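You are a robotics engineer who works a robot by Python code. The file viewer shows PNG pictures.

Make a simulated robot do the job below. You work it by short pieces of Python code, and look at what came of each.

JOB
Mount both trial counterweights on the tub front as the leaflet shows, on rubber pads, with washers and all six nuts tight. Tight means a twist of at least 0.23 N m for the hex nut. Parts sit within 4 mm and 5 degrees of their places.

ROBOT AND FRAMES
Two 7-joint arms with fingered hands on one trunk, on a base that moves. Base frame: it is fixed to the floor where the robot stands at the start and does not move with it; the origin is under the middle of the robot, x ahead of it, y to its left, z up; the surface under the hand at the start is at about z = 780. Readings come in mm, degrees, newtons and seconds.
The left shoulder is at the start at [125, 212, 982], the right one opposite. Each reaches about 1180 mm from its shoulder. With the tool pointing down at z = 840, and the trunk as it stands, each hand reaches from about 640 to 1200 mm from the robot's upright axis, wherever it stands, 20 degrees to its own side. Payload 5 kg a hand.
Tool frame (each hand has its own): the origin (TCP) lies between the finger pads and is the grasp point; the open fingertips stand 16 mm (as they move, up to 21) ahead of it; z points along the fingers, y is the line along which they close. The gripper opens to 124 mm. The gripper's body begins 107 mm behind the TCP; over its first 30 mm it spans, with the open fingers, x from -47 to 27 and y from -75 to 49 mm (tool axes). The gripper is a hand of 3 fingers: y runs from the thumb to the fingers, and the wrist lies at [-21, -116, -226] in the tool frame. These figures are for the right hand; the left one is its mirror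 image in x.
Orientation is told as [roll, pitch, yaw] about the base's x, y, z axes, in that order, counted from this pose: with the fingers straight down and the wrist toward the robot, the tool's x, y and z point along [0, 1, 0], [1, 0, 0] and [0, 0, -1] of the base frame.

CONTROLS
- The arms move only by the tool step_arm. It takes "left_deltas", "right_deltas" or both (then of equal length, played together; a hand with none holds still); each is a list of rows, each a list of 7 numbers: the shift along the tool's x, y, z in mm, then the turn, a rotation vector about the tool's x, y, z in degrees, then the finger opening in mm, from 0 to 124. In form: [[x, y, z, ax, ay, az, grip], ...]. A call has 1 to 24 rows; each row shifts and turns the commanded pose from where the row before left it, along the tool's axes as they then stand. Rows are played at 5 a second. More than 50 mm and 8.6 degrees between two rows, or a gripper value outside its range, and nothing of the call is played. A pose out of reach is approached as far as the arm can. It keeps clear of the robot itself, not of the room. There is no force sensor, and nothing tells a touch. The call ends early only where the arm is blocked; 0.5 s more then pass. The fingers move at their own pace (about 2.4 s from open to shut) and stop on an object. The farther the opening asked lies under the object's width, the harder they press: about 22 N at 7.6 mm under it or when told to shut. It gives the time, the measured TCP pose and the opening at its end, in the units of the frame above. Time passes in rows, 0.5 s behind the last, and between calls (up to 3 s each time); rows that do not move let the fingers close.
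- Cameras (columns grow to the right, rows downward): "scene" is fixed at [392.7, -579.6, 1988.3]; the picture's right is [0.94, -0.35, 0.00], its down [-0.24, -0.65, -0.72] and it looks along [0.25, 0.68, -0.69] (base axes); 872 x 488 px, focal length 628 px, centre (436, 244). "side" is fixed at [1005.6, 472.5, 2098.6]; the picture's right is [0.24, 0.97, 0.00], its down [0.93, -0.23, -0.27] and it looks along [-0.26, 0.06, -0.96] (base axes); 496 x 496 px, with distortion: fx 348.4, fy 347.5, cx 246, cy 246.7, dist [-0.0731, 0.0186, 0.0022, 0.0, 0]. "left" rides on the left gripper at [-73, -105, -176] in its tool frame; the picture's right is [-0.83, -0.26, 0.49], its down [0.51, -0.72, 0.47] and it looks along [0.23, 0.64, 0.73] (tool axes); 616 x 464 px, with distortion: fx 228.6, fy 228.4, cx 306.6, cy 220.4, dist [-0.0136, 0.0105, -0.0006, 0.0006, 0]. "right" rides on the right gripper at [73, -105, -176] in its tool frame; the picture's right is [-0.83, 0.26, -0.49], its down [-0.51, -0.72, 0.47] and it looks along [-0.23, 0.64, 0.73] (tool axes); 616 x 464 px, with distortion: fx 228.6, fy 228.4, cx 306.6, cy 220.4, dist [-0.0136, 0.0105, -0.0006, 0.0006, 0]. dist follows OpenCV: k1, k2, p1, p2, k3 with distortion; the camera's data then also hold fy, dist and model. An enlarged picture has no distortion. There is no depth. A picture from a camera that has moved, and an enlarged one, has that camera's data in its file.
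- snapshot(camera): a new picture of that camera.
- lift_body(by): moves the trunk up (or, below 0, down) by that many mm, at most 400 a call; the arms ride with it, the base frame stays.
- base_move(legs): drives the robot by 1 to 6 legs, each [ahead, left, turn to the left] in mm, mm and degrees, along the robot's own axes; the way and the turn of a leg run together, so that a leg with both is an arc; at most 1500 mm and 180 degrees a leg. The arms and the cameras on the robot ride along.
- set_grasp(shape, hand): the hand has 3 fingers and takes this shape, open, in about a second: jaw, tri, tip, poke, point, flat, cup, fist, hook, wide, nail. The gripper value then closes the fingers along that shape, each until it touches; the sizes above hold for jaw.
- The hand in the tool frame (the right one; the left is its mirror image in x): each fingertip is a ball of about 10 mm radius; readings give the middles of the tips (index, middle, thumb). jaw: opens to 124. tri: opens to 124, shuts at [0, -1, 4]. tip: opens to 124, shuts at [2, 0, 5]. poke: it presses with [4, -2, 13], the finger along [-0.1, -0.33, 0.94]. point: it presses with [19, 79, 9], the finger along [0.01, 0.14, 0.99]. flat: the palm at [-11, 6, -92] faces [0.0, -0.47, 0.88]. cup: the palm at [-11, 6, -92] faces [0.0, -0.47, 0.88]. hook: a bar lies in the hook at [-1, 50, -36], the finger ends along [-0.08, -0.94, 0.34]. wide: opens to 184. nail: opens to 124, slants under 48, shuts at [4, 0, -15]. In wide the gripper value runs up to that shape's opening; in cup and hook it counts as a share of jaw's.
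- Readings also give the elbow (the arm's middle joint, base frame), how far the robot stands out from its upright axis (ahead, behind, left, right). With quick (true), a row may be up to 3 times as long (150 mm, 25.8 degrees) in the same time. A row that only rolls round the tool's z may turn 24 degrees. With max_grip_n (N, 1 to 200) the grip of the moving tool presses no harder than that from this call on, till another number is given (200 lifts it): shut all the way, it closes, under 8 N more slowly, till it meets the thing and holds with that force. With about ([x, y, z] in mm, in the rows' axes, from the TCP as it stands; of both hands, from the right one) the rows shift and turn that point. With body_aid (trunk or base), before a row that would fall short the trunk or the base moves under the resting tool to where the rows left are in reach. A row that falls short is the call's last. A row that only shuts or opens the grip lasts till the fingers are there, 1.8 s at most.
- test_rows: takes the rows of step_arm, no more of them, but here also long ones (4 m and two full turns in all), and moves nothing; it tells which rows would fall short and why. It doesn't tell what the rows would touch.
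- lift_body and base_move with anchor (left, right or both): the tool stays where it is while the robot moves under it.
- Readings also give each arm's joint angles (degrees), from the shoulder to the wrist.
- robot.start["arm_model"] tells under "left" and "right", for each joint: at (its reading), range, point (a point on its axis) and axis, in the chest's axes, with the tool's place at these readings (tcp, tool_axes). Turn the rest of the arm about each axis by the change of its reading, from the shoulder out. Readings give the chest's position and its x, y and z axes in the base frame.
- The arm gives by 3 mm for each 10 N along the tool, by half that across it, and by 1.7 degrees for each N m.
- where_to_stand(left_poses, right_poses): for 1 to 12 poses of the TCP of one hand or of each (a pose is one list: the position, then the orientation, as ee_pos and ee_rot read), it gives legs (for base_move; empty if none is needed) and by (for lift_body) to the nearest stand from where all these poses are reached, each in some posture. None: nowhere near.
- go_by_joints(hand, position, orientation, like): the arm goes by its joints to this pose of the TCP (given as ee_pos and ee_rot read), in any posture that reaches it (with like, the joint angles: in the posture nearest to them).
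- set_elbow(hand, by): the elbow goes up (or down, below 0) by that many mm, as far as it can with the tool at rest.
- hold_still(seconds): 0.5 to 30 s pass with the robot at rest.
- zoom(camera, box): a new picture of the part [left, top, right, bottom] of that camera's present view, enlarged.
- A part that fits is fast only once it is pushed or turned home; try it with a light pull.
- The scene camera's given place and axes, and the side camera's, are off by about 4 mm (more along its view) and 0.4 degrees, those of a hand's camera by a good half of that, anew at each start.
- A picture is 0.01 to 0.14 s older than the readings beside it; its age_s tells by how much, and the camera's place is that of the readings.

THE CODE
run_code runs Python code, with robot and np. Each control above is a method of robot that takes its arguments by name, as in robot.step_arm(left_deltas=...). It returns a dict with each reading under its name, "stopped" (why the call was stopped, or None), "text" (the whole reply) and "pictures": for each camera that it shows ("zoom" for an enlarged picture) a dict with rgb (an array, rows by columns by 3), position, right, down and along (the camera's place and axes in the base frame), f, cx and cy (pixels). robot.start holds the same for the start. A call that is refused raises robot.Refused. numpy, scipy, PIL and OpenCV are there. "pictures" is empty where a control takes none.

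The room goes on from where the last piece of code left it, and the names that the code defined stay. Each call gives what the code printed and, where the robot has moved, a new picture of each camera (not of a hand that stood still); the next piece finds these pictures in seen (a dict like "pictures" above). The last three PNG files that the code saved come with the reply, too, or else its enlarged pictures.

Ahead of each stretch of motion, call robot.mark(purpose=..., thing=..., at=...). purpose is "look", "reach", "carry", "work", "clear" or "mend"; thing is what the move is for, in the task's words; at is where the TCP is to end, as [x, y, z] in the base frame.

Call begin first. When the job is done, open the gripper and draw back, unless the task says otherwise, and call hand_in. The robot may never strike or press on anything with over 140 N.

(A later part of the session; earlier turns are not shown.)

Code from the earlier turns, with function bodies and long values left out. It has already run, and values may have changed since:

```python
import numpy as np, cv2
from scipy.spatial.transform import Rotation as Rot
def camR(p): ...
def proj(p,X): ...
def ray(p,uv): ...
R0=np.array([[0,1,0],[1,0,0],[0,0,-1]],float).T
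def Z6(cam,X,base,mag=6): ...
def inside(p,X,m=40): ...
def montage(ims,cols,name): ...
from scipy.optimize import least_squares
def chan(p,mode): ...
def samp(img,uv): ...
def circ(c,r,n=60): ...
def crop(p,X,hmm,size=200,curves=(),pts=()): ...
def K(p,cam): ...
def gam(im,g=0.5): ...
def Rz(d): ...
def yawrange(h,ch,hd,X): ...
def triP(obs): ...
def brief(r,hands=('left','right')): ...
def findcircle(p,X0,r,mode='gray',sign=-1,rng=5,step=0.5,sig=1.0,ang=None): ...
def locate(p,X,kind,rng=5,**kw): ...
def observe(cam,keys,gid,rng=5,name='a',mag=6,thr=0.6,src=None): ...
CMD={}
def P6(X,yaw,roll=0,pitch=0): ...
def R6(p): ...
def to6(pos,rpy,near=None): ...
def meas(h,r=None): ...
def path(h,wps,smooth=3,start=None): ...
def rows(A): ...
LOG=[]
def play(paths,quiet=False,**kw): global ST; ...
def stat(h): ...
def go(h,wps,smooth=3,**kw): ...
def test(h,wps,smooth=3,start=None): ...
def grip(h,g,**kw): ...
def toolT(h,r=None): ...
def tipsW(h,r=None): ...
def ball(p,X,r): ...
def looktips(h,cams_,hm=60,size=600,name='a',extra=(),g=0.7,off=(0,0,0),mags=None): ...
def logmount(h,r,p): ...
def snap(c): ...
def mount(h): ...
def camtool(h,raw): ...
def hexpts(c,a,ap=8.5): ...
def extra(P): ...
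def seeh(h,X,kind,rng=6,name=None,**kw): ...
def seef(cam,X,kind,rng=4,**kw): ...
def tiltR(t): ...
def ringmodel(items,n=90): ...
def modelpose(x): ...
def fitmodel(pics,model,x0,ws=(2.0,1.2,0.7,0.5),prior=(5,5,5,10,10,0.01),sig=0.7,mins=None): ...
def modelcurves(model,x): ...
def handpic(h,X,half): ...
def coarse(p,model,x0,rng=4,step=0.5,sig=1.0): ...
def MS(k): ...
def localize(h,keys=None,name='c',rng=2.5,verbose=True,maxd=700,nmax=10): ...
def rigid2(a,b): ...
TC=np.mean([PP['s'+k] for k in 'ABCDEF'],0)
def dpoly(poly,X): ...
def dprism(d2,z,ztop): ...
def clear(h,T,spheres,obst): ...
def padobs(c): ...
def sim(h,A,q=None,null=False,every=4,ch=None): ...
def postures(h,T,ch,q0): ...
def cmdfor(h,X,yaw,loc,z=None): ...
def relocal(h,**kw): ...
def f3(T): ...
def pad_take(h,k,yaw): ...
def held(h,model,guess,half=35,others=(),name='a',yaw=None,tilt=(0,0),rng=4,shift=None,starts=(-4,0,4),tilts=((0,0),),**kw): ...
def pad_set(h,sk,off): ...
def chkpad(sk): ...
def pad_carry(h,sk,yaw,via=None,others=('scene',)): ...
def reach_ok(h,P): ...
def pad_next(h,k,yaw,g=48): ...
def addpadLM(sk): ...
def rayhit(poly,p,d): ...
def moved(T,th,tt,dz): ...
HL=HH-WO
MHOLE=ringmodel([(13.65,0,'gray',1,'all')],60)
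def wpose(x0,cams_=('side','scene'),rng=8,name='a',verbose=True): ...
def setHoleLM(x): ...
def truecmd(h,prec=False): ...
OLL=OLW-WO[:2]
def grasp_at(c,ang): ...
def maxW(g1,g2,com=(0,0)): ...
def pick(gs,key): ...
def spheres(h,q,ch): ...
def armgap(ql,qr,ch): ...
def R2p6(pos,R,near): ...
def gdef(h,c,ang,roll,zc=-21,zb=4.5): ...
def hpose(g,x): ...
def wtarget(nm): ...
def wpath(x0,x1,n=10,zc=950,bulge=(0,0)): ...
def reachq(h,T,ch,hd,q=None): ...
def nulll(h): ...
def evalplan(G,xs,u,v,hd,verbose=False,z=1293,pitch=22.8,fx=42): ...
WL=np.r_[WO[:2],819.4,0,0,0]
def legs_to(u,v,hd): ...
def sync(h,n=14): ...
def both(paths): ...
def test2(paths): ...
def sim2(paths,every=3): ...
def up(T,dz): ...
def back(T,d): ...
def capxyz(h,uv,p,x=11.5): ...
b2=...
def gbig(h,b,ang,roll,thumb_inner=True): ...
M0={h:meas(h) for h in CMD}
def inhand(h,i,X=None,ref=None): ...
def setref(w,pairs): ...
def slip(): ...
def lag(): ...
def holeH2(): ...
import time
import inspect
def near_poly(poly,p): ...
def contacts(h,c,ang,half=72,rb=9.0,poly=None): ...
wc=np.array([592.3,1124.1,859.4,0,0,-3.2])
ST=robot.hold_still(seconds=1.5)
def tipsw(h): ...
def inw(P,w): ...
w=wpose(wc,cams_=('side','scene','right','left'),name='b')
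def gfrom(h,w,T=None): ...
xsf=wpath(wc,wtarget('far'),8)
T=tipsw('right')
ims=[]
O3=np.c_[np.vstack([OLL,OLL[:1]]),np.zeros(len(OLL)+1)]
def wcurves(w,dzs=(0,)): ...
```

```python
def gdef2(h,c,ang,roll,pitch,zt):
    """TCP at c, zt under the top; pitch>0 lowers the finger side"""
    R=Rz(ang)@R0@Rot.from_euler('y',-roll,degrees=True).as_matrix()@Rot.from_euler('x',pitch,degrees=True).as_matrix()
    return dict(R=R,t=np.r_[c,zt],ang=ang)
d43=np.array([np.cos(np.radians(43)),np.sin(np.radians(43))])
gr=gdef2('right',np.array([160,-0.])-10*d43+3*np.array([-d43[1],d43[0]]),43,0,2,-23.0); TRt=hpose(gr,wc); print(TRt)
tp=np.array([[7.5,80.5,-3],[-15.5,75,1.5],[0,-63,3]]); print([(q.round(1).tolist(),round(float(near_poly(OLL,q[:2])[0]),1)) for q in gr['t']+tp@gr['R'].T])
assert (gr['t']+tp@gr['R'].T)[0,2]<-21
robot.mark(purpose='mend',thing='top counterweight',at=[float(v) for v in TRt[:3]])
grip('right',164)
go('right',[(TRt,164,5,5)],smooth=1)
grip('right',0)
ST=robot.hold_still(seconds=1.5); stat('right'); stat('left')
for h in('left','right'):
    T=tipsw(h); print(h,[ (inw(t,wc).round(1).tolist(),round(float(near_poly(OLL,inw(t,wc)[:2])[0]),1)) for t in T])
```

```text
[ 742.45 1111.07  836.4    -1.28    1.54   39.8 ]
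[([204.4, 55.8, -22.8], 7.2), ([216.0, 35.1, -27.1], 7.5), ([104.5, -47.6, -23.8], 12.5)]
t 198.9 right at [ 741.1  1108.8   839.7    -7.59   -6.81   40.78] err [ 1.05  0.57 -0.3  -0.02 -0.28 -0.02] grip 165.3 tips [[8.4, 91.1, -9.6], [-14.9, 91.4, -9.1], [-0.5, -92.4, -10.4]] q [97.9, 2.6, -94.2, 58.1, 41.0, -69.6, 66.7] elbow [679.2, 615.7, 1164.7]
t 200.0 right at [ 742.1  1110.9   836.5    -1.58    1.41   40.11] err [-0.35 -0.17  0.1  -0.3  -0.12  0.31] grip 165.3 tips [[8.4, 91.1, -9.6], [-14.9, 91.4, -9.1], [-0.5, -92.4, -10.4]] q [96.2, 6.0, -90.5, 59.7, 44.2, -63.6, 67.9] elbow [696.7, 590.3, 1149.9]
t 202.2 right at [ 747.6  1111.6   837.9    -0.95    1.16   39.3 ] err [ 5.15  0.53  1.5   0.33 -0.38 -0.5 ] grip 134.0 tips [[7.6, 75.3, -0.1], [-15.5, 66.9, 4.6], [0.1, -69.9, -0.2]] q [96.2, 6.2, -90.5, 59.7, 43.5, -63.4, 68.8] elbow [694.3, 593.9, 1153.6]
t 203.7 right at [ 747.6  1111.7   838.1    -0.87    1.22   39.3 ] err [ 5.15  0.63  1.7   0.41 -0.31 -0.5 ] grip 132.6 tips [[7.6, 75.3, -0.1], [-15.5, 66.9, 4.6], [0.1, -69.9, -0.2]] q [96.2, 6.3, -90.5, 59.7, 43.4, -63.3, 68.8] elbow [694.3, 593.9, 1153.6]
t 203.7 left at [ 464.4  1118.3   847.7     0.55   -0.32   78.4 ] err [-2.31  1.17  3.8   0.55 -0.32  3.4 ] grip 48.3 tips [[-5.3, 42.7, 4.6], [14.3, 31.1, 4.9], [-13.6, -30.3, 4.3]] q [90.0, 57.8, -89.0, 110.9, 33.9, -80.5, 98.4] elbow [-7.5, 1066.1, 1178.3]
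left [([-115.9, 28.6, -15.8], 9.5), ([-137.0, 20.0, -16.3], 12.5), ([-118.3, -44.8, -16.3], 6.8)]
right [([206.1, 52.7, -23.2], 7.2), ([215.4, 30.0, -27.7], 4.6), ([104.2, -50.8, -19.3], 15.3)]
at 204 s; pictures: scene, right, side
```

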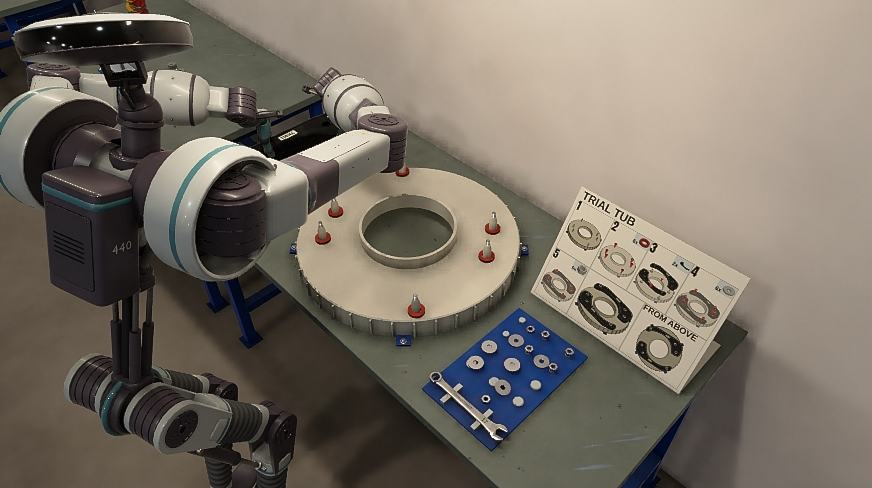

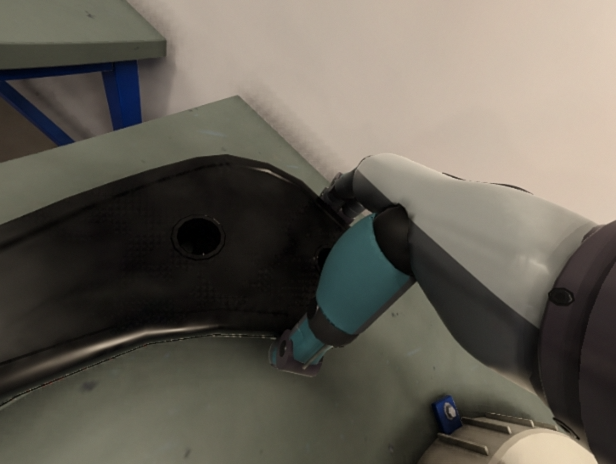

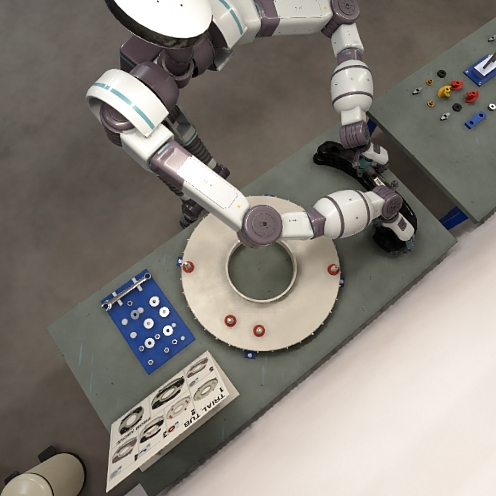

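```python
def wflat(x0,cams_=('side','scene','right','left'),rng=8,name='a',free=(0,1,5)):
    x=np.array(x0,float); obs=[]; ims=[]
    for cam in cams_:
        base=K(snap(cam),cam)
        for i in range(3):
            X=x[:3]+modelpose(x)@HL[i]
            if not inside(base,X,8) or (X-base['position'])@camR(base)[2]<30: continue
            p=K(Z6(cam,X,base,6 if cam in('side','scene') else 2.5),cam); p=dict(p,rgb=gam(p['rgb'],0.55))
            y0,_=coarse(p,MHOLE,np.r_[X,x[3:5],0],rng,step=0.7)
            y,fr=fitmodel([p],MHOLE,y0,ws=(1.5,1.0,0.7),prior=(5,5,0.001,0.001,0.001,0.001),sig=1.2)
            uvc=proj(p,y[:3])[0]; inn=samp(chan(p,'gray'),proj(p,circ(y[:3],11.5))).mean(); out=samp(chan(p,'gray'),proj(p,circ(y[:3],15))).mean()
            ok=fr>0.44 and inn<out
            im=crop(p,y[:3],25,160,modelcurves(MHOLE,y))[0]; cv2.putText(im,'%s H%d %.2f %s'%(cam,i+1,fr,'ok' if ok else ''),(3,14),0,0.42,(255,255,0),1); ims.append(im)
            if ok: obs.append((i,p['position'],ray(p,uvc)[0],(1.0 if cam in('side','scene') else 0.5)*(1 if fr>0.6 else 0.5),cam))
    fr_=list(free)
    def full(z): y=x.copy(); y[fr_]=z; return y
    def res(z):
        y=full(z); R=modelpose(y); return np.concatenate([w*np.cross(y[:3]+R@HL[i]-c,d) for i,c,d,w,_ in obs]+[0.03*(y-x)])
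    s=least_squares(res,x[fr_],loss='soft_l1',f_scale=0.5); y=full(s.x)
    if name: montage(ims,8,name)
    print('weight',y,[(cm,i+1,round(float(np.linalg.norm(np.cross(y[:3]+modelpose(y)@HL[i]-c,d))),1)) for i,c,d,w,cm in obs])
    return y
wc=wflat(wc)
setref(wc,[('right',1),('left',1),('left',2)])
M0={h:meas(h) for h in CMD}; C0={h:CMD[h].copy() for h in CMD}
robot.mark(purpose='carry',thing='top counterweight',at=[float(v) for v in CMD['right'][:3]+[0,0,14]])
def nudge(dl,dr,n=4,hold=0,**kw):
    global ST
    P={}
    for h,d in(('left',dl),('right',dr)):
        T=CMD[h][:6].copy(); T[:len(d)]+=d; P[h]=path(h,[(T,None,50,8,n)],smooth=1)
    play(P,quiet=True,**kw)
    if hold: ST=robot.hold_still(seconds=hold)
    for h in('left','right'):
        m=meas(h); print(h,'moved',(m-M0[h]).round(1),'lag',(CMD[h][:6]-m).round(1),ST[h+'_fingertips'])
nudge([3,0.5,17],[-2,0,11.5],n=6); slip()
```

```text
weight [ 591.82 1121.15  859.4     0.      0.     -4.61] [('side', 1, 0.1), ('side', 3, 0.1), ('scene', 2, 0.1), ('right', 2, 0.6), ('left', 2, 1.9)]
Traceback (most recent call last):
  File "code103", line 24, in <module>
    setref(wc,[('right',1),('left',1),('left',2)])
    ~~~~~~^^^^^^^^^^^^^^^^^^^^^^^^^^^^^^^^^^^^^^^^
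  File "code84", line 13, in setref
    for h,i in pairs: REF[h,i]=inhand(h,i,X=w[:3]+modelpose(w)@HL[i])[0]
                               ~~~~~~^^^^^^^^^^^^^^^^^^^^^^^^^^^^^^^^
  File "code84", line 6, in inhand
    p=K(Z6(h,X,base,2.5),h); p=dict(p,rgb=gam(p['rgb'],0.55))
  File "code9", line 2, in K
    def K(p,cam): return corr(p,CC[cam])
                         ~~~~^^^^^^^^^^^
TypeError: 'NoneType' object is not subscriptable
at 204 s; pictures: a.png
```

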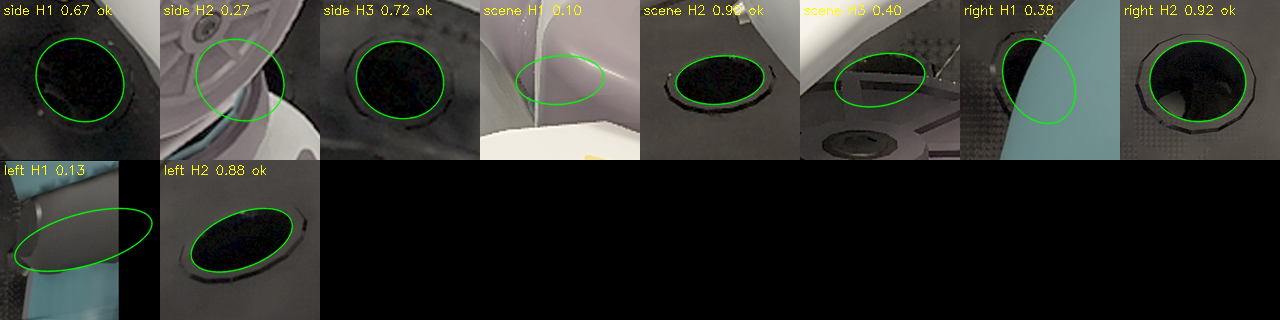

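```python
setref(wc,[('right',1),('left',1)])
M0={h:meas(h) for h in CMD}; C0={h:CMD[h].copy() for h in CMD}
robot.mark(purpose='carry',thing='top counterweight',at=[float(v) for v in CMD['right'][:3]+[0,0,14]])
def nudge(dl,dr,n=4,hold=0,**kw):
    global ST
    P={}
    for h,d in(('left',dl),('right',dr)):
        T=CMD[h][:6].copy(); T[:len(d)]+=d; P[h]=path(h,[(T,None,50,8,n)],smooth=1)
    play(P,quiet=True,**kw)
    if hold: ST=robot.hold_still(seconds=hold)
    rep()
def rep():
    for h in('left','right'):
        m=meas(h); print(h,'moved',(m-M0[h]).round(1),'lag',(CMD[h][:6]-m).round(1),ST[h+'_fingertips'])
L1=CMD['left'][:6]+[1,0,0,0,0,-3]; L2=L1+[2,0.5,17,0,0,0]; R1=CMD['right'][:6].copy(); R2=R1+[-1,0,11.5,0,0,0]
play({'left':path('left',[(L1,None,50,8,2),(L2,None,50,8,6)],smooth=1),'right':path('right',[(R1,None,50,8,2),(R2,None,50,8,6)],smooth=1)},quiet=True)
rep(); slip(); w=wflat(wc,cams_=('side','scene'),free=(0,1,2,5),name='a')
```

```text
left moved [ 1.   2.5  1.2 -0.2  1.1 -3.2] lag [ 4.3 -3.2 12.  -0.3 -0.7 -3.2] [[-3.0, 42.5, 4.9], [15.8, 29.7, 4.2], [-16.1, -30.5, 4.1]]
right moved [ 1.8 -1.6  1.4 -0.6  0.3 -0.3] lag [-8.   1.   8.4  0.2  0.   0.8] [[7.1, 78.9, 0.3], [-15.5, 67.8, 5.3], [-0.6, -69.5, 1.9]]
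shift in hand: right H2 [ 0.5 -0.2] (0.58); left H2 [-4.7  6.9] (0.18)
weight [ 592.76 1121.28  859.78    0.      0.     -5.19] [('side', 1, 0.0), ('side', 3, 0.0), ('scene', 2, 0.0)]
at 206 s; pictures: scene, right, left, side, a.png
```

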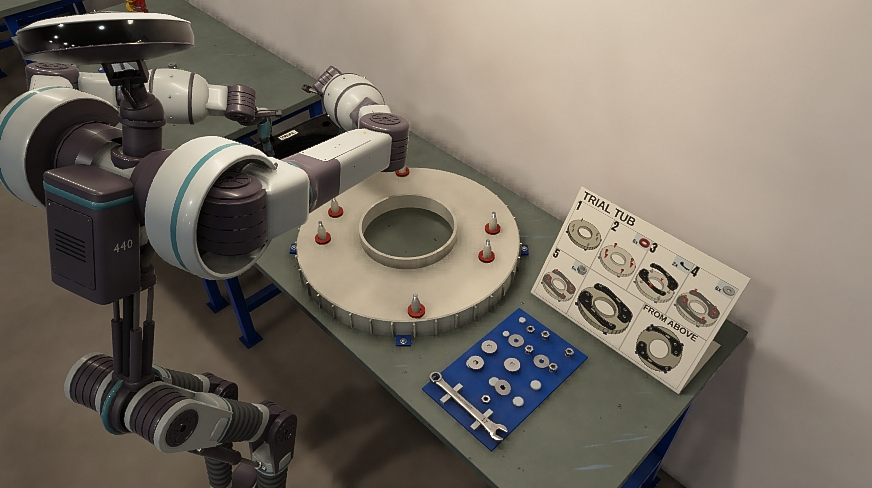

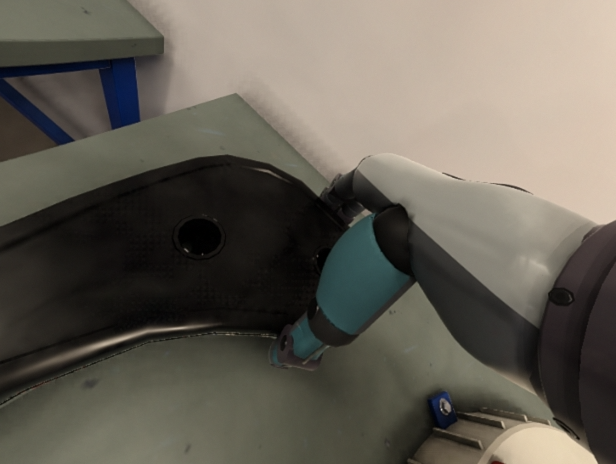

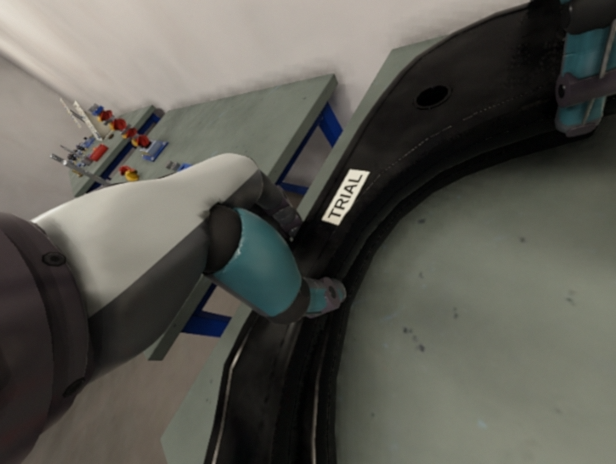

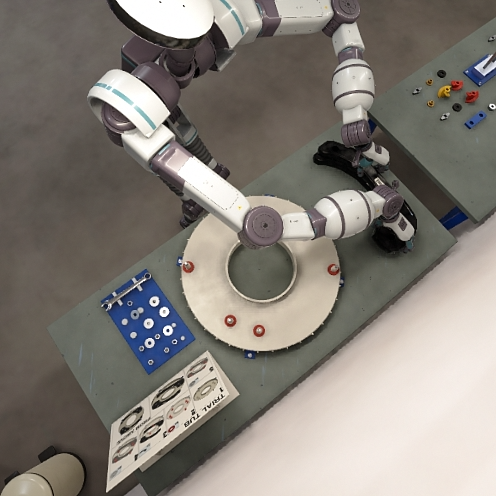

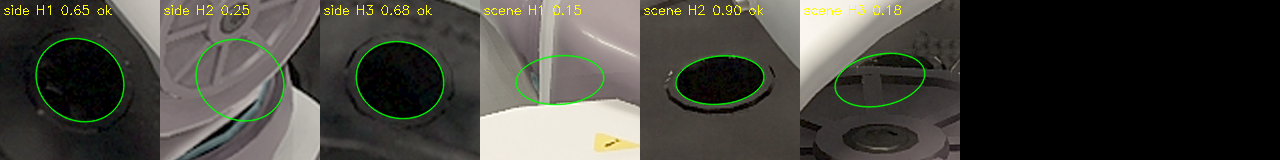

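```python
def labelpatch(h='left'):
    p=snap(h); return p['rgb'].astype(np.float32).mean(2)
LB0=labelpatch()
def lshift(ref=None,box=(318,162,376,232)):
    ref=LB0 if ref is None else ref; cur=labelpatch(); l,t,r,b=box
    W=np.eye(2,3,dtype=np.float32); W[0,2]=l; W[1,2]=t
    try: cc,W=cv2.findTransformECC(ref[t:b,l:r],cur,W,cv2.MOTION_TRANSLATION,(3,100,1e-5),None,3)
    except cv2.error: return None
    return (W[:,2]-[l,t]).round(2),round(cc,3)
nudge([0,0,4.5],[0,0,3.5],n=3); slip(); print(lshift()); w=wflat(w,cams_=('side','scene'),free=(0,1,2,5),name='a')
```

```text
left moved [ 0.3  2.5  6.4 -0.6  1.2 -3.6] lag [ 5.  -3.2 11.3  0.1 -0.9 -2.8] [[-2.8, 43.1, 5.3], [15.8, 29.7, 4.2], [-16.1, -30.5, 4.1]]
right moved [-1.5 -1.4  3.9 -1.1  0.8  0. ] lag [-4.7  0.8  9.4  0.7 -0.4  0.5] [[6.7, 80.5, -0.5], [-16.1, 68.7, 4.8], [-0.2, -68.8, 1.1]]
shift in hand: right H2 [1.5 0.4] (0.43); left H2 [-2.1  7. ] (0.20)
(array([-0.43, -0.4 ]), 0.997)
weight [ 593.25 1121.34  861.13    0.      0.     -5.26] [('side', 1, 1.3), ('side', 3, 0.3), ('scene', 2, 0.2)]
at 207 s; pictures: scene, left, side, a.png
```

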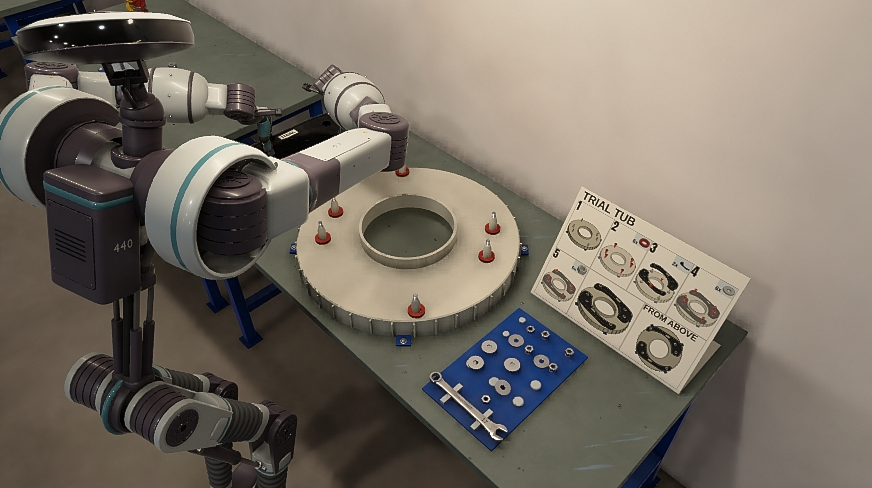

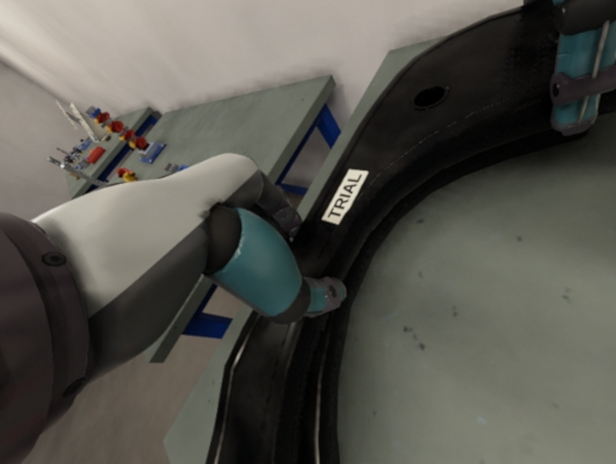

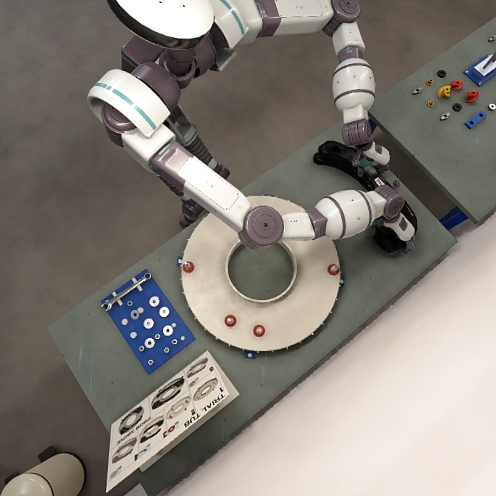

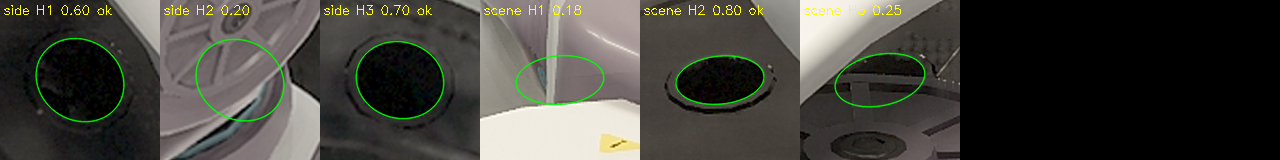

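```python
RB0=labelpatch('right')
def rshift(ref=None,box=(160,205,236,270)):
    ref=RB0 if ref is None else ref; cur=labelpatch('right'); l,t,r,b=box
    W=np.eye(2,3,dtype=np.float32); W[0,2]=l; W[1,2]=t
    try: cc,W=cv2.findTransformECC(ref[t:b,l:r],cur,W,cv2.MOTION_TRANSLATION,(3,100,1e-5),None,3)
    except cv2.error: return None
    return (W[:,2]-[l,t]).round(2),round(cc,3)
nudge([0,0,6],[0,0,8],n=4); print(lshift(),rshift()); w=wflat(w+[0,0,7,0,0,0],cams_=('side','scene','right','left'),free=(0,1,2,3,4,5),name='a')
```

```text
left moved [ 1.9  1.6 10.4 -1.1  1.4 -3.8] lag [ 3.4 -2.3 13.3  0.5 -1.1 -2.6] [[-2.8, 43.1, 5.3], [15.8, 29.7, 4.2], [-16.7, -29.0, 2.9]]
right moved [ 0.5 -1.8  7.6 -1.1  0.5 -0.4] lag [-6.7  1.2 13.7  0.7 -0.2  0.9] [[6.7, 78.0, -0.1], [-16.4, 67.7, 5.4], [0.1, -67.3, 2.1]]
(array([-0.17, -0.18]), 0.995) (array([-0.49, -0.21]), 0.934)
weight [ 594.38 1122.57  865.74   -1.33    1.18   -5.11] [('side', 1, 0.0), ('side', 3, 0.0), ('scene', 2, 0.0)]
at 208 s; pictures: scene, right, left, side, a.png
```

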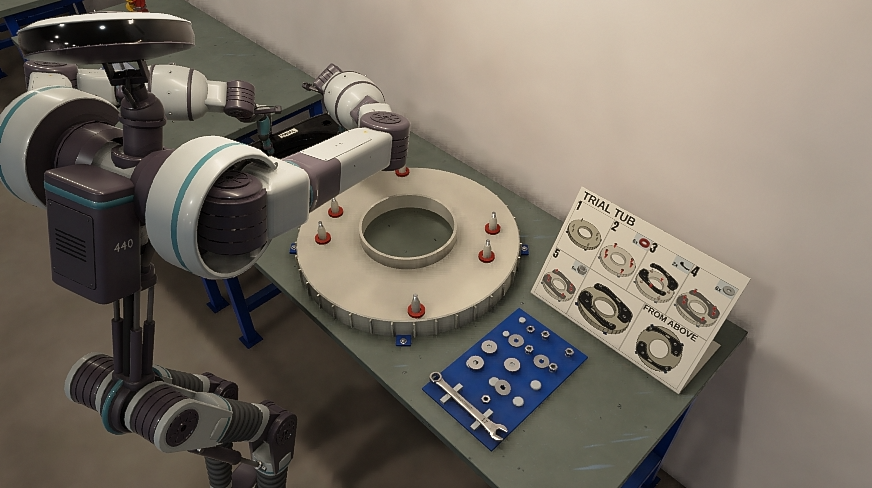

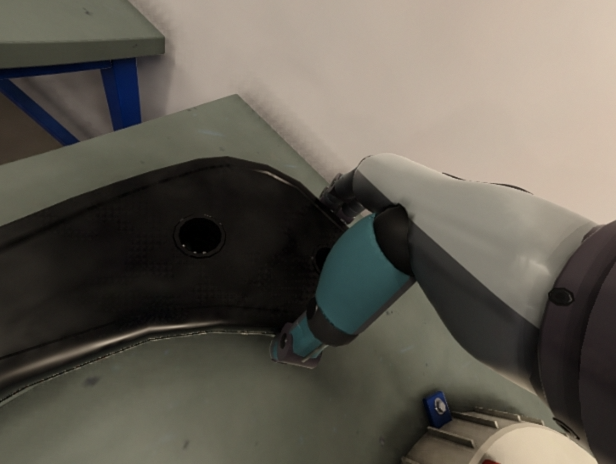

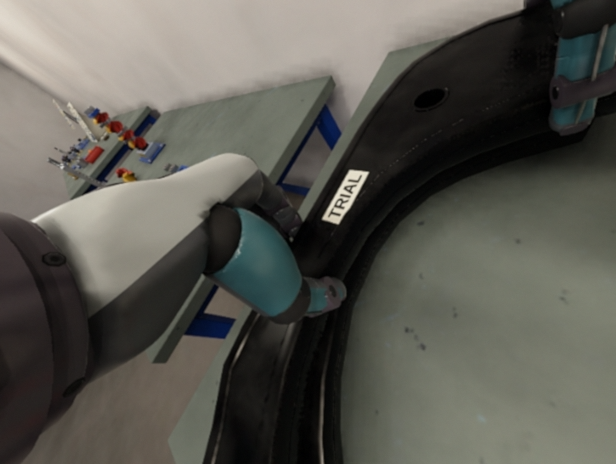

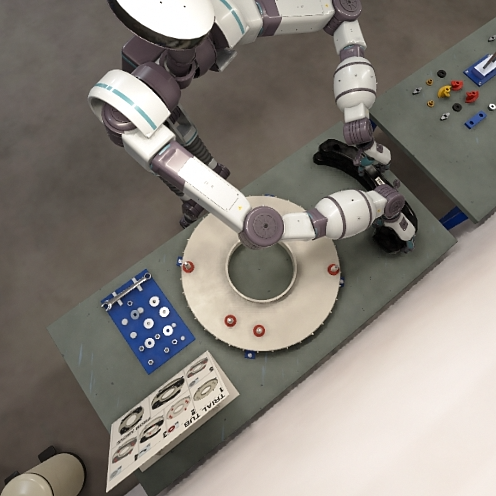

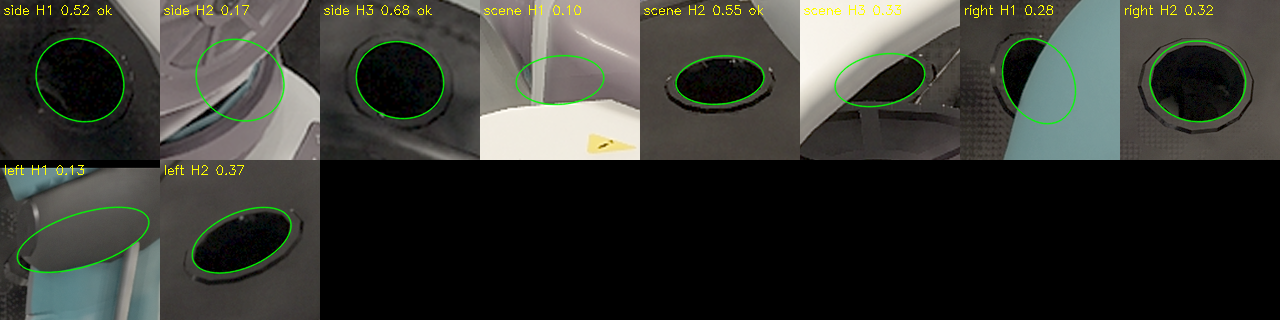

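```python
nudge([0,0,5],[0,0,8],n=4); print(lshift(),rshift())
ST=robot.hold_still(seconds=2); rep(); print(lshift(),rshift())
w=wflat(w+[0,0,6,0,0,0],cams_=('side','scene','right','left'),free=(0,1,2,3,4,5),name='a')
```

```text
left moved [-0.7  1.4 14.4 -1.1  1.4 -3.9] lag [ 6.  -2.1 14.3  0.5 -1.1 -2.5] [[-2.8, 43.1, 5.3], [15.8, 29.7, 4.2], [-16.1, -29.9, 3.5]]
right moved [ 0.6 -1.3 17.3 -0.9  0.3 -0.3] lag [-6.8  0.7 12.   0.5  0.   0.8] [[6.1, 73.5, 1.8], [-15.7, 65.7, 5.5], [-1.5, -70.1, -0.3]]
(array([0.38, 0.36]), 0.996) (array([-2.75,  7.49]), 0.961)
left moved [-0.8  1.4 14.2 -0.9  1.4 -3.8] lag [ 6.1 -2.1 14.5  0.3 -1.1 -2.6] [[-2.8, 43.1, 5.3], [15.8, 29.7, 4.2], [-16.1, -29.9, 3.5]]
right moved [ 0.6 -1.2 17.3 -0.8  0.2 -0.3] lag [-6.8  0.6 12.   0.4  0.1  0.8] [[6.1, 73.5, 1.8], [-15.7, 65.7, 5.5], [-1.5, -70.1, -0.3]]
(array([0.7 , 0.73]), 0.993) (array([-2.51,  7.43]), 0.893)
weight [ 592.97 1120.92  867.46   -1.45    2.18   -5.52] [('side', 1, 0.0), ('side', 3, 0.0), ('scene', 2, 0.0)]
at 211 s; pictures: scene, right, left, side, a.png
```

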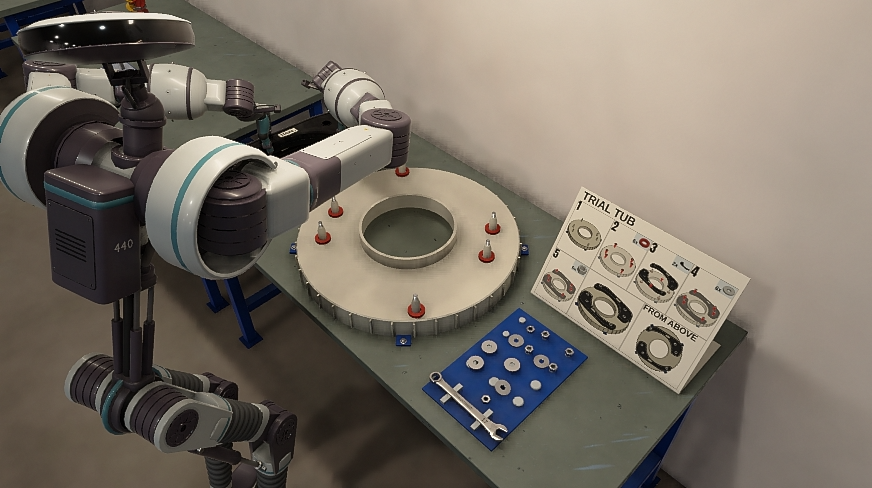

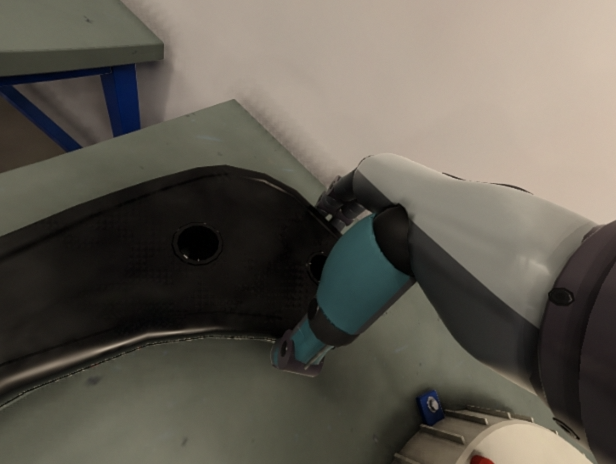

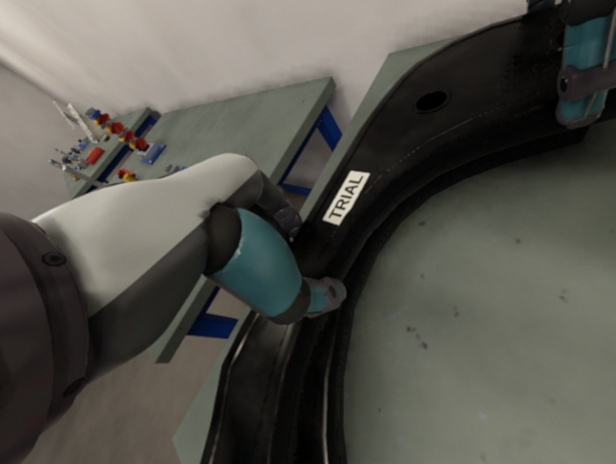

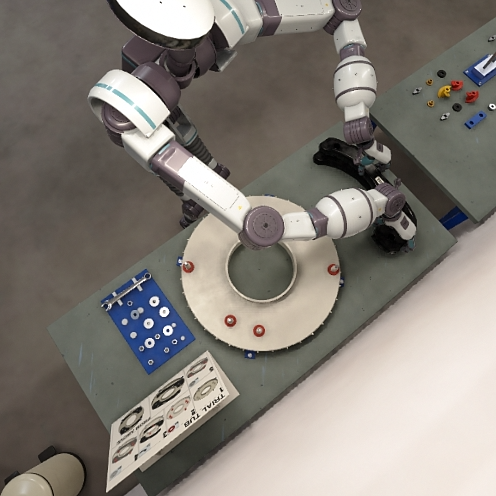

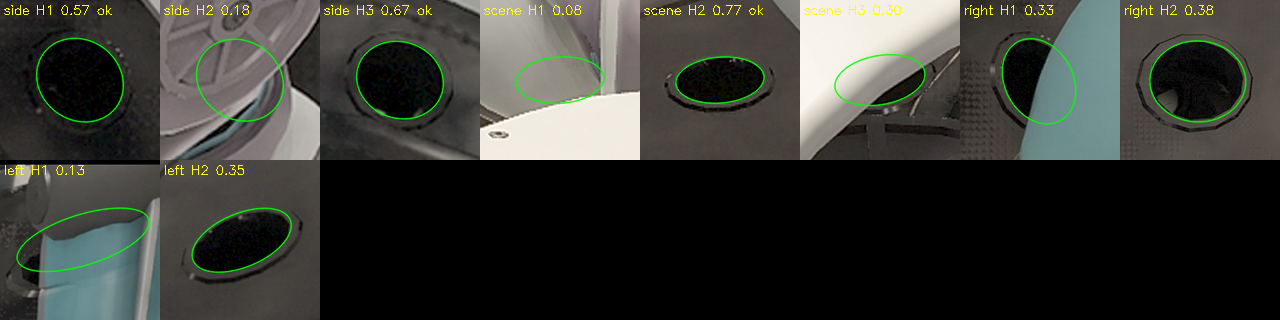

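```python
def ghook(h,P,ang,pitch,roll=0,e=(58,-27)):
    R=Rz(ang)@R0@Rot.from_euler('y',-roll,degrees=True).as_matrix()@Rot.from_euler('x',pitch,degrees=True).as_matrix()
    s=1 if h=='right' else -1
    return dict(R=R,t=np.r_[P,-40.]-R@[-3.5*s,e[0],e[1]],ang=ang)
ws=np.array([607,1161,859.4,0,0,-5.5]); xsf=wpath(ws,wtarget('far'),8,zc=965)
print('TC in weight',inw(np.r_[TC[:2],887.4],wtarget('far')))
for ang in(150,130,110,105):
    o=contacts('left',np.array([-235,-125.]),ang); print(ang,[(round(k['t']),round(k['th']),k['p'].round(0).tolist()) for k in o])
for al,rl in((110,0),(110,10),(10,0)):
  for ar in(52,40):
    for pit in(0,10,20):
        G={'left':gdef('left',np.array([-235,-125.]),al,rl,zc=-21),'right':ghook('right',(165,97),ar,pit)}
        print(al,rl,ar,pit,evalplan(G,xsf,311,309,42.6)[:2])
```

```text
TC in weight [  27.13 -173.13    0.  ]
150 [(40, -2, [-258.0, -102.0]), (41, -2, [-271.0, -123.0]), (-37, 3, [-211.0, -139.0])]
130 [(46, 18, [-250.0, -89.0]), (38, 18, [-264.0, -111.0]), (-40, 23, [-217.0, -152.0])]
110 [(60, 43, [-239.0, -70.0]), (39, 38, [-256.0, -98.0]), (-58, 55, [-224.0, -178.0])]
105 [(66, 48, [-236.0, -63.0]), (41, 43, [-253.0, -94.0]), (-62, 29, [-225.0, -179.0])]
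110 0 52 0 (0, 100)
110 0 52 10 (-16, 0)
110 0 52 20 (-51, 0)
110 0 40 0 (-10, 0)
110 0 40 10 (-20, 0)
110 0 40 20 (-58, 0)
110 10 52 0 (0, 129)
110 10 52 10 (-16, 0)
110 10 52 20 (-51, 0)
110 10 40 0 (-10, 0)
110 10 40 10 (-20, 0)
110 10 40 20 (-58, 0)
10 0 52 0 (0, 205)
10 0 52 10 (-16, 0)
10 0 52 20 (-51, 0)
10 0 40 0 (-10, 0)
10 0 40 10 (-20, 0)
10 0 40 20 (-58, 0)
at 211 s; pictures: none, as the robot has not moved
```

```python
seenz={}
for h,c,m,r in LOG:
    cp=np.array(r['chest position']); ca=np.array(r['chest axes']); b=r['robot x, y, heading']
    seenz.setdefault(round(cp[2]/10)*10,(r['t'],round(np.degrees(np.arcsin(-ca[0][2])),1),round(np.hypot(cp[0]-b[0],cp[1]-b[1])),r['stands out'] if 'stands out' in r else None))
print(seenz)
ws=np.array([600,1160,859.4,0,0,-3]); xsf=wpath(ws,wtarget('far'),5,zc=965)
t0_=time.time(); out=[]
for pit in(10,):
  for al in(110,10):
    G={'left':gdef('left',np.array([-238,-128.]),al,0,zc=-21),'right':ghook('right',(165,97),50,pit)}
    for u in(311,350):
      for v in(340,400,460):
        for hd in(30,42,54):
            e=evalplan(G,xsf,u,v,hd)[:2]; out.append((e,pit,al,u,v,hd))
for o in sorted(out,key=lambda o:-o[0][0])[:16]: print(o)
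print(time.time()-t0_)
```

```text
{1290: (14.0, np.float64(22.8), 43, [717.0, 260.0, 716.0, 822.0]), 1300: (25.8, np.float64(22.7), 43, [720.0, 260.0, 716.0, 827.0])}
((17, 230), 10, 10, 311, 400, 42)
((16, 152), 10, 110, 311, 400, 54)
((15, 165), 10, 110, 350, 400, 54)
((15, 243), 10, 10, 350, 340, 54)
((13, 169), 10, 110, 350, 460, 54)
((13, 237), 10, 10, 311, 460, 42)
((13, 243), 10, 10, 350, 400, 42)
((12, 156), 10, 110, 311, 460, 54)
((12, 235), 10, 10, 350, 340, 42)
((11, 140), 10, 110, 311, 460, 42)
((11, 243), 10, 10, 350, 400, 54)
((10, 144), 10, 110, 311, 340, 54)
((10, 159), 10, 110, 350, 340, 54)
((8, 129), 10, 110, 311, 400, 42)
((8, 154), 10, 110, 350, 460, 42)
((7, 149), 10, 110, 350, 400, 42)
8.572021484375
at 211 s; pictures: none, as the robot has not moved
```

```python
dl=np.array([11,47.]); L0=CMD['left'][:6].copy(); R0c=CMD['right'][:6].copy()
def at(T,d,z): Q=T.copy(); Q[:2]+=d; Q[2]=z; return Q
PLs=path('left',[(at(L0,dl*0.0,858),None,50,8,4),(at(L0,dl,857),None,50,8,7),(at(L0,dl+[-4,1.5],849),None,50,8,3)],smooth=2)
PRs=path('right',[(at(R0c,dl*0.0,860),None,50,8,4),(at(R0c,dl,859),None,50,8,7),(at(R0c,dl+[4,-1],853),None,50,8,3)],smooth=2)
test2({'left':PLs,'right':PRs}); sim2({'left':PLs,'right':PRs},7)
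```

```text
every row is in reach
left fingertips at the last pose, as now bent (base frame): [[492.0, 1206.0, 844.0], [470.0, 1199.0, 845.0], [482.0, 1132.0, 846.0]]
right fingertips at the last pose, as now bent (base frame): [[809.0, 1208.0, 848.0], [817.0, 1187.0, 844.0], [703.0, 1111.0, 855.0]]
0 L [ 93.  60. -89. 113.  37. -78.  92.] R [ 98.   8. -90.  63.  45. -66.  69.] 83 ('cam', 'wrist') [1193, 1167] 
7 L [ 92.  59. -89. 110.  36. -75.  91.] R [ 98.   5. -90.  58.  46. -64.  67.] 86 ('cam', 'wrist') [1187, 1164] 
14 L [ 92.  58. -89. 105.  37. -72.  89.] R [ 98.  -0. -89.  48.  47. -61.  62.] 92 ('cam', 'wrist') [1187, 1163] 
15 L [ 92.  58. -89. 105.  37. -72.  89.] R [ 98.  -0. -89.  48.  47. -61.  62.] 93 ('cam', 'wrist') [1186, 1163]
at 211 s; pictures: scene, side
```

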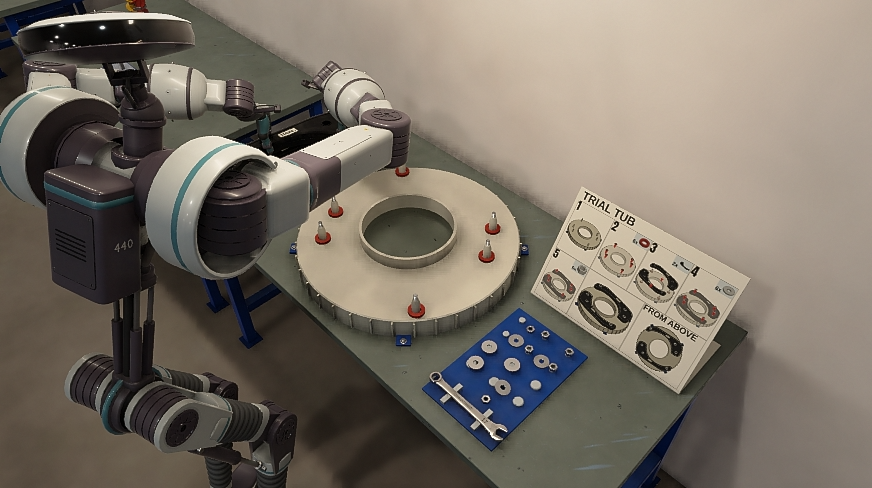

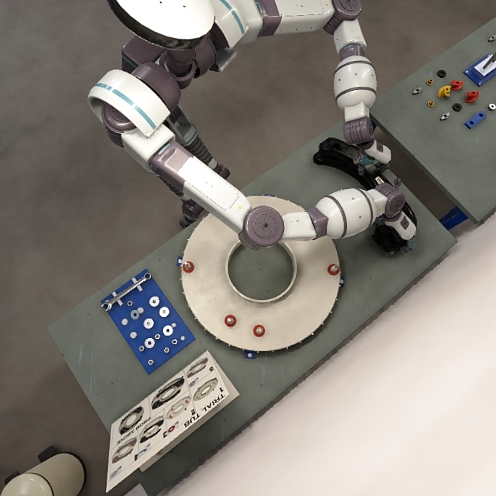

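```python
robot.mark(purpose='mend',thing='top counterweight',at=[float(v) for v in PRs[-1][:3]])
play({'left':PLs,'right':PRs},quiet=True); rep(); print(lshift(),rshift())
wc=wflat([603,1167,859.4,0,0,-5.5],rng=10)
```

```text
left moved [10.6 48.2  0.9 -0.4  0.5 -4.3] lag [ 1.7 -0.4  0.4 -0.2 -0.2 -2.1] [[-2.5, 41.7, 5.4], [15.7, 29.4, 3.3], [-16.1, -29.9, 3.5]]
right moved [12.3 43.1 13.6 -0.2 -0.4  0.1] lag [-3.5  2.3  1.3 -0.2  0.7  0.4] [[6.2, 72.6, 1.9], [-16.2, 65.4, 5.1], [-1.5, -70.6, -0.1]]
(array([-0.03, -0.15]), 0.993) (array([-3.99,  9.17]), 0.95)
weight [ 603.41 1166.31  859.4     0.      0.     -5.5 ] [('side', 1, 0.2), ('side', 3, 0.3), ('scene', 2, 0.3), ('right', 1, 1.6), ('right', 2, 2.0), ('left', 2, 2.3)]
at 214 s; pictures: scene, right, left, side, a.png
```

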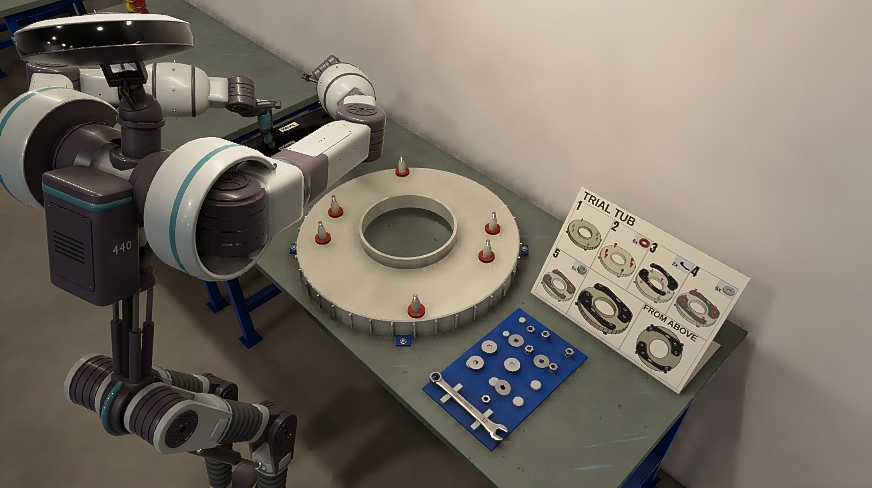

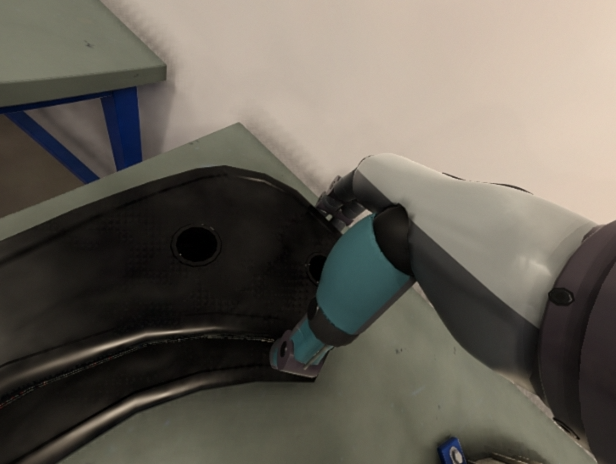

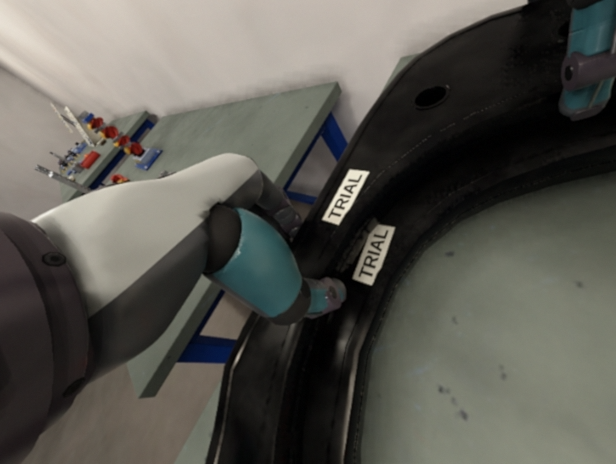

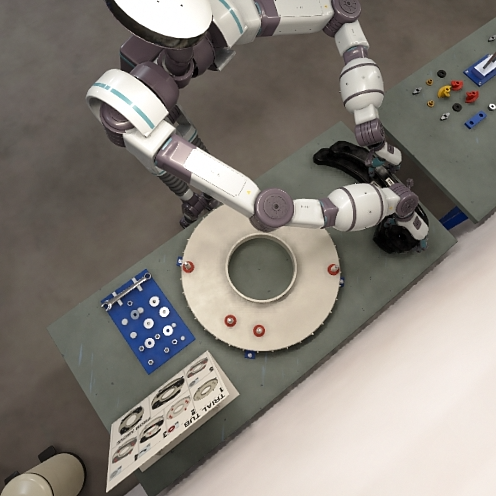

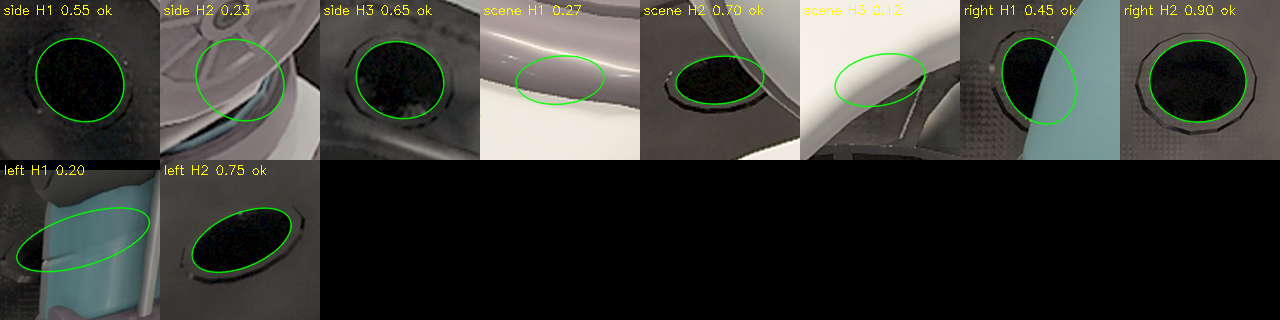

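```python
xsf=wpath(wc,wtarget('far'),5,zc=965)
def evalplan2(G,xs,u,v,hd,extra=None,**kw):
    e=evalplan(G,xs,u,v,hd,**kw)[:2]
    if extra and e[0]>0:
        e2=evalplan(extra,[xs[0],xs[1]],u,v,hd,**kw)[0]; e3=evalplan(extra,[xs[-1]],u,v,hd,**kw)[0]
        return e+(e2,e3)
    return e+(-99,-99)
t0_=time.time(); out=[]
for pit in(15,):
    G={'left':gdef('left',np.array([-232,-116.]),105,0,zc=-21),'right':ghook('right',(180,86),40,pit)}
    E={'left':gdef('left',np.array([-232,-116.]),122,0,zc=-21),'right':ghook('right',(180+32*.766,86+32*.643),40,pit)}
    for u in(311,345):
      for v in(380,420,460,500):
        for hd in(42.6,48,54):
            e=evalplan2(G,xsf,u,v,hd,E); out.append((e,pit,u,v,hd))
for o in sorted(out,key=lambda o:-min(o[0][0],o[0][2]+5,o[0][3]+5))[:14]: print(o)
print(time.time()-t0_)
```

```text
((14, 182, 11, 15), 15, 345, 460, 54)
((12, 171, 14, 12), 15, 311, 460, 54)
((14, 166, 7, 15), 15, 311, 500, 48)
((11, 162, 10, 20), 15, 311, 380, 54)
((11, 168, 14, 16), 15, 311, 420, 54)
((11, 162, 12, 19), 15, 311, 460, 48)
((13, 156, 6, 22), 15, 311, 500, 42.6)
((11, 175, 10, 22), 15, 345, 460, 48)
((10, 156, 11, 23), 15, 311, 420, 48)
((10, 151, 10, 26), 15, 311, 460, 42.6)
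((10, 176, 14, 23), 15, 345, 380, 54)
((10, 180, 13, 19), 15, 345, 420, 54)
((14, 177, 5, 18), 15, 345, 500, 48)
((10, 184, 7, 11), 15, 345, 500, 54)
13.221385717391968
at 214 s; pictures: none, as the robot has not moved
```

```python
GLc=gdef('left',np.array([-232,-116.]),122,0,zc=-22); TLc=hpose(GLc,wc); print(TLc)
L0=CMD['left'][:6].copy(); R0c=CMD['right'][:6].copy()
La=L0+[-1,0,1,0,0,22]; Lb=La+[-8,-6,45,0,0,8]; Lc=up(TLc,68)
Ra=R0c+[3,0,1,0,0,0]; Rb=Ra+[0,0,42,0,0,0]; Rc=np.r_[Rb[:2]+[-4,8],918,hpose(ghook('right',(180,86),40,8),wc)[3:]]
PLs=path('left',[(La,105,50,8,5),(Lb,112,16),(Lc,112,32)],smooth=2)
PRs=path('right',[(Ra,165,50,8,5),(Rb,165,15),(Rc,150,10,3)],smooth=2)
test2({'left':PLs,'right':PRs}); sim2({'left':PLs,'right':PRs},6); print(Rc)
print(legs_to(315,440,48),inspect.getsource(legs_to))
```

```text
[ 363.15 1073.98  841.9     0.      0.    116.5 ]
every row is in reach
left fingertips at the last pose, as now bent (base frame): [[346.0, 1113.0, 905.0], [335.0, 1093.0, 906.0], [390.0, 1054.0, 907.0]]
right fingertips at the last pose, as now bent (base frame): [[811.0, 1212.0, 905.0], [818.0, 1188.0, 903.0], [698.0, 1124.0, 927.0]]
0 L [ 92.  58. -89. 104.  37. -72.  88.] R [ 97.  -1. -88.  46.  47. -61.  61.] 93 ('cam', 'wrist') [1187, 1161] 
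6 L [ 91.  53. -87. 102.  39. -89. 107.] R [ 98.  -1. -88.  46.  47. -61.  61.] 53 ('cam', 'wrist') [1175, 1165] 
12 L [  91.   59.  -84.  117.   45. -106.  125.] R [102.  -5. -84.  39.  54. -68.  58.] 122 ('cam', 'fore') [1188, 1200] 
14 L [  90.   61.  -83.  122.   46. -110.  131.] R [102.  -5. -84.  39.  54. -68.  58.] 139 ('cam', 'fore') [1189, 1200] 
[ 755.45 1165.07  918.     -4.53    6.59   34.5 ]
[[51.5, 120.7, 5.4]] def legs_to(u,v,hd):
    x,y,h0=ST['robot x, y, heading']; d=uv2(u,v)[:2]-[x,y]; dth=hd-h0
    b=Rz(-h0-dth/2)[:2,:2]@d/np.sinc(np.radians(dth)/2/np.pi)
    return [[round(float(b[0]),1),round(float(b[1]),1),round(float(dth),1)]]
at 214 s; pictures: scene, side
```

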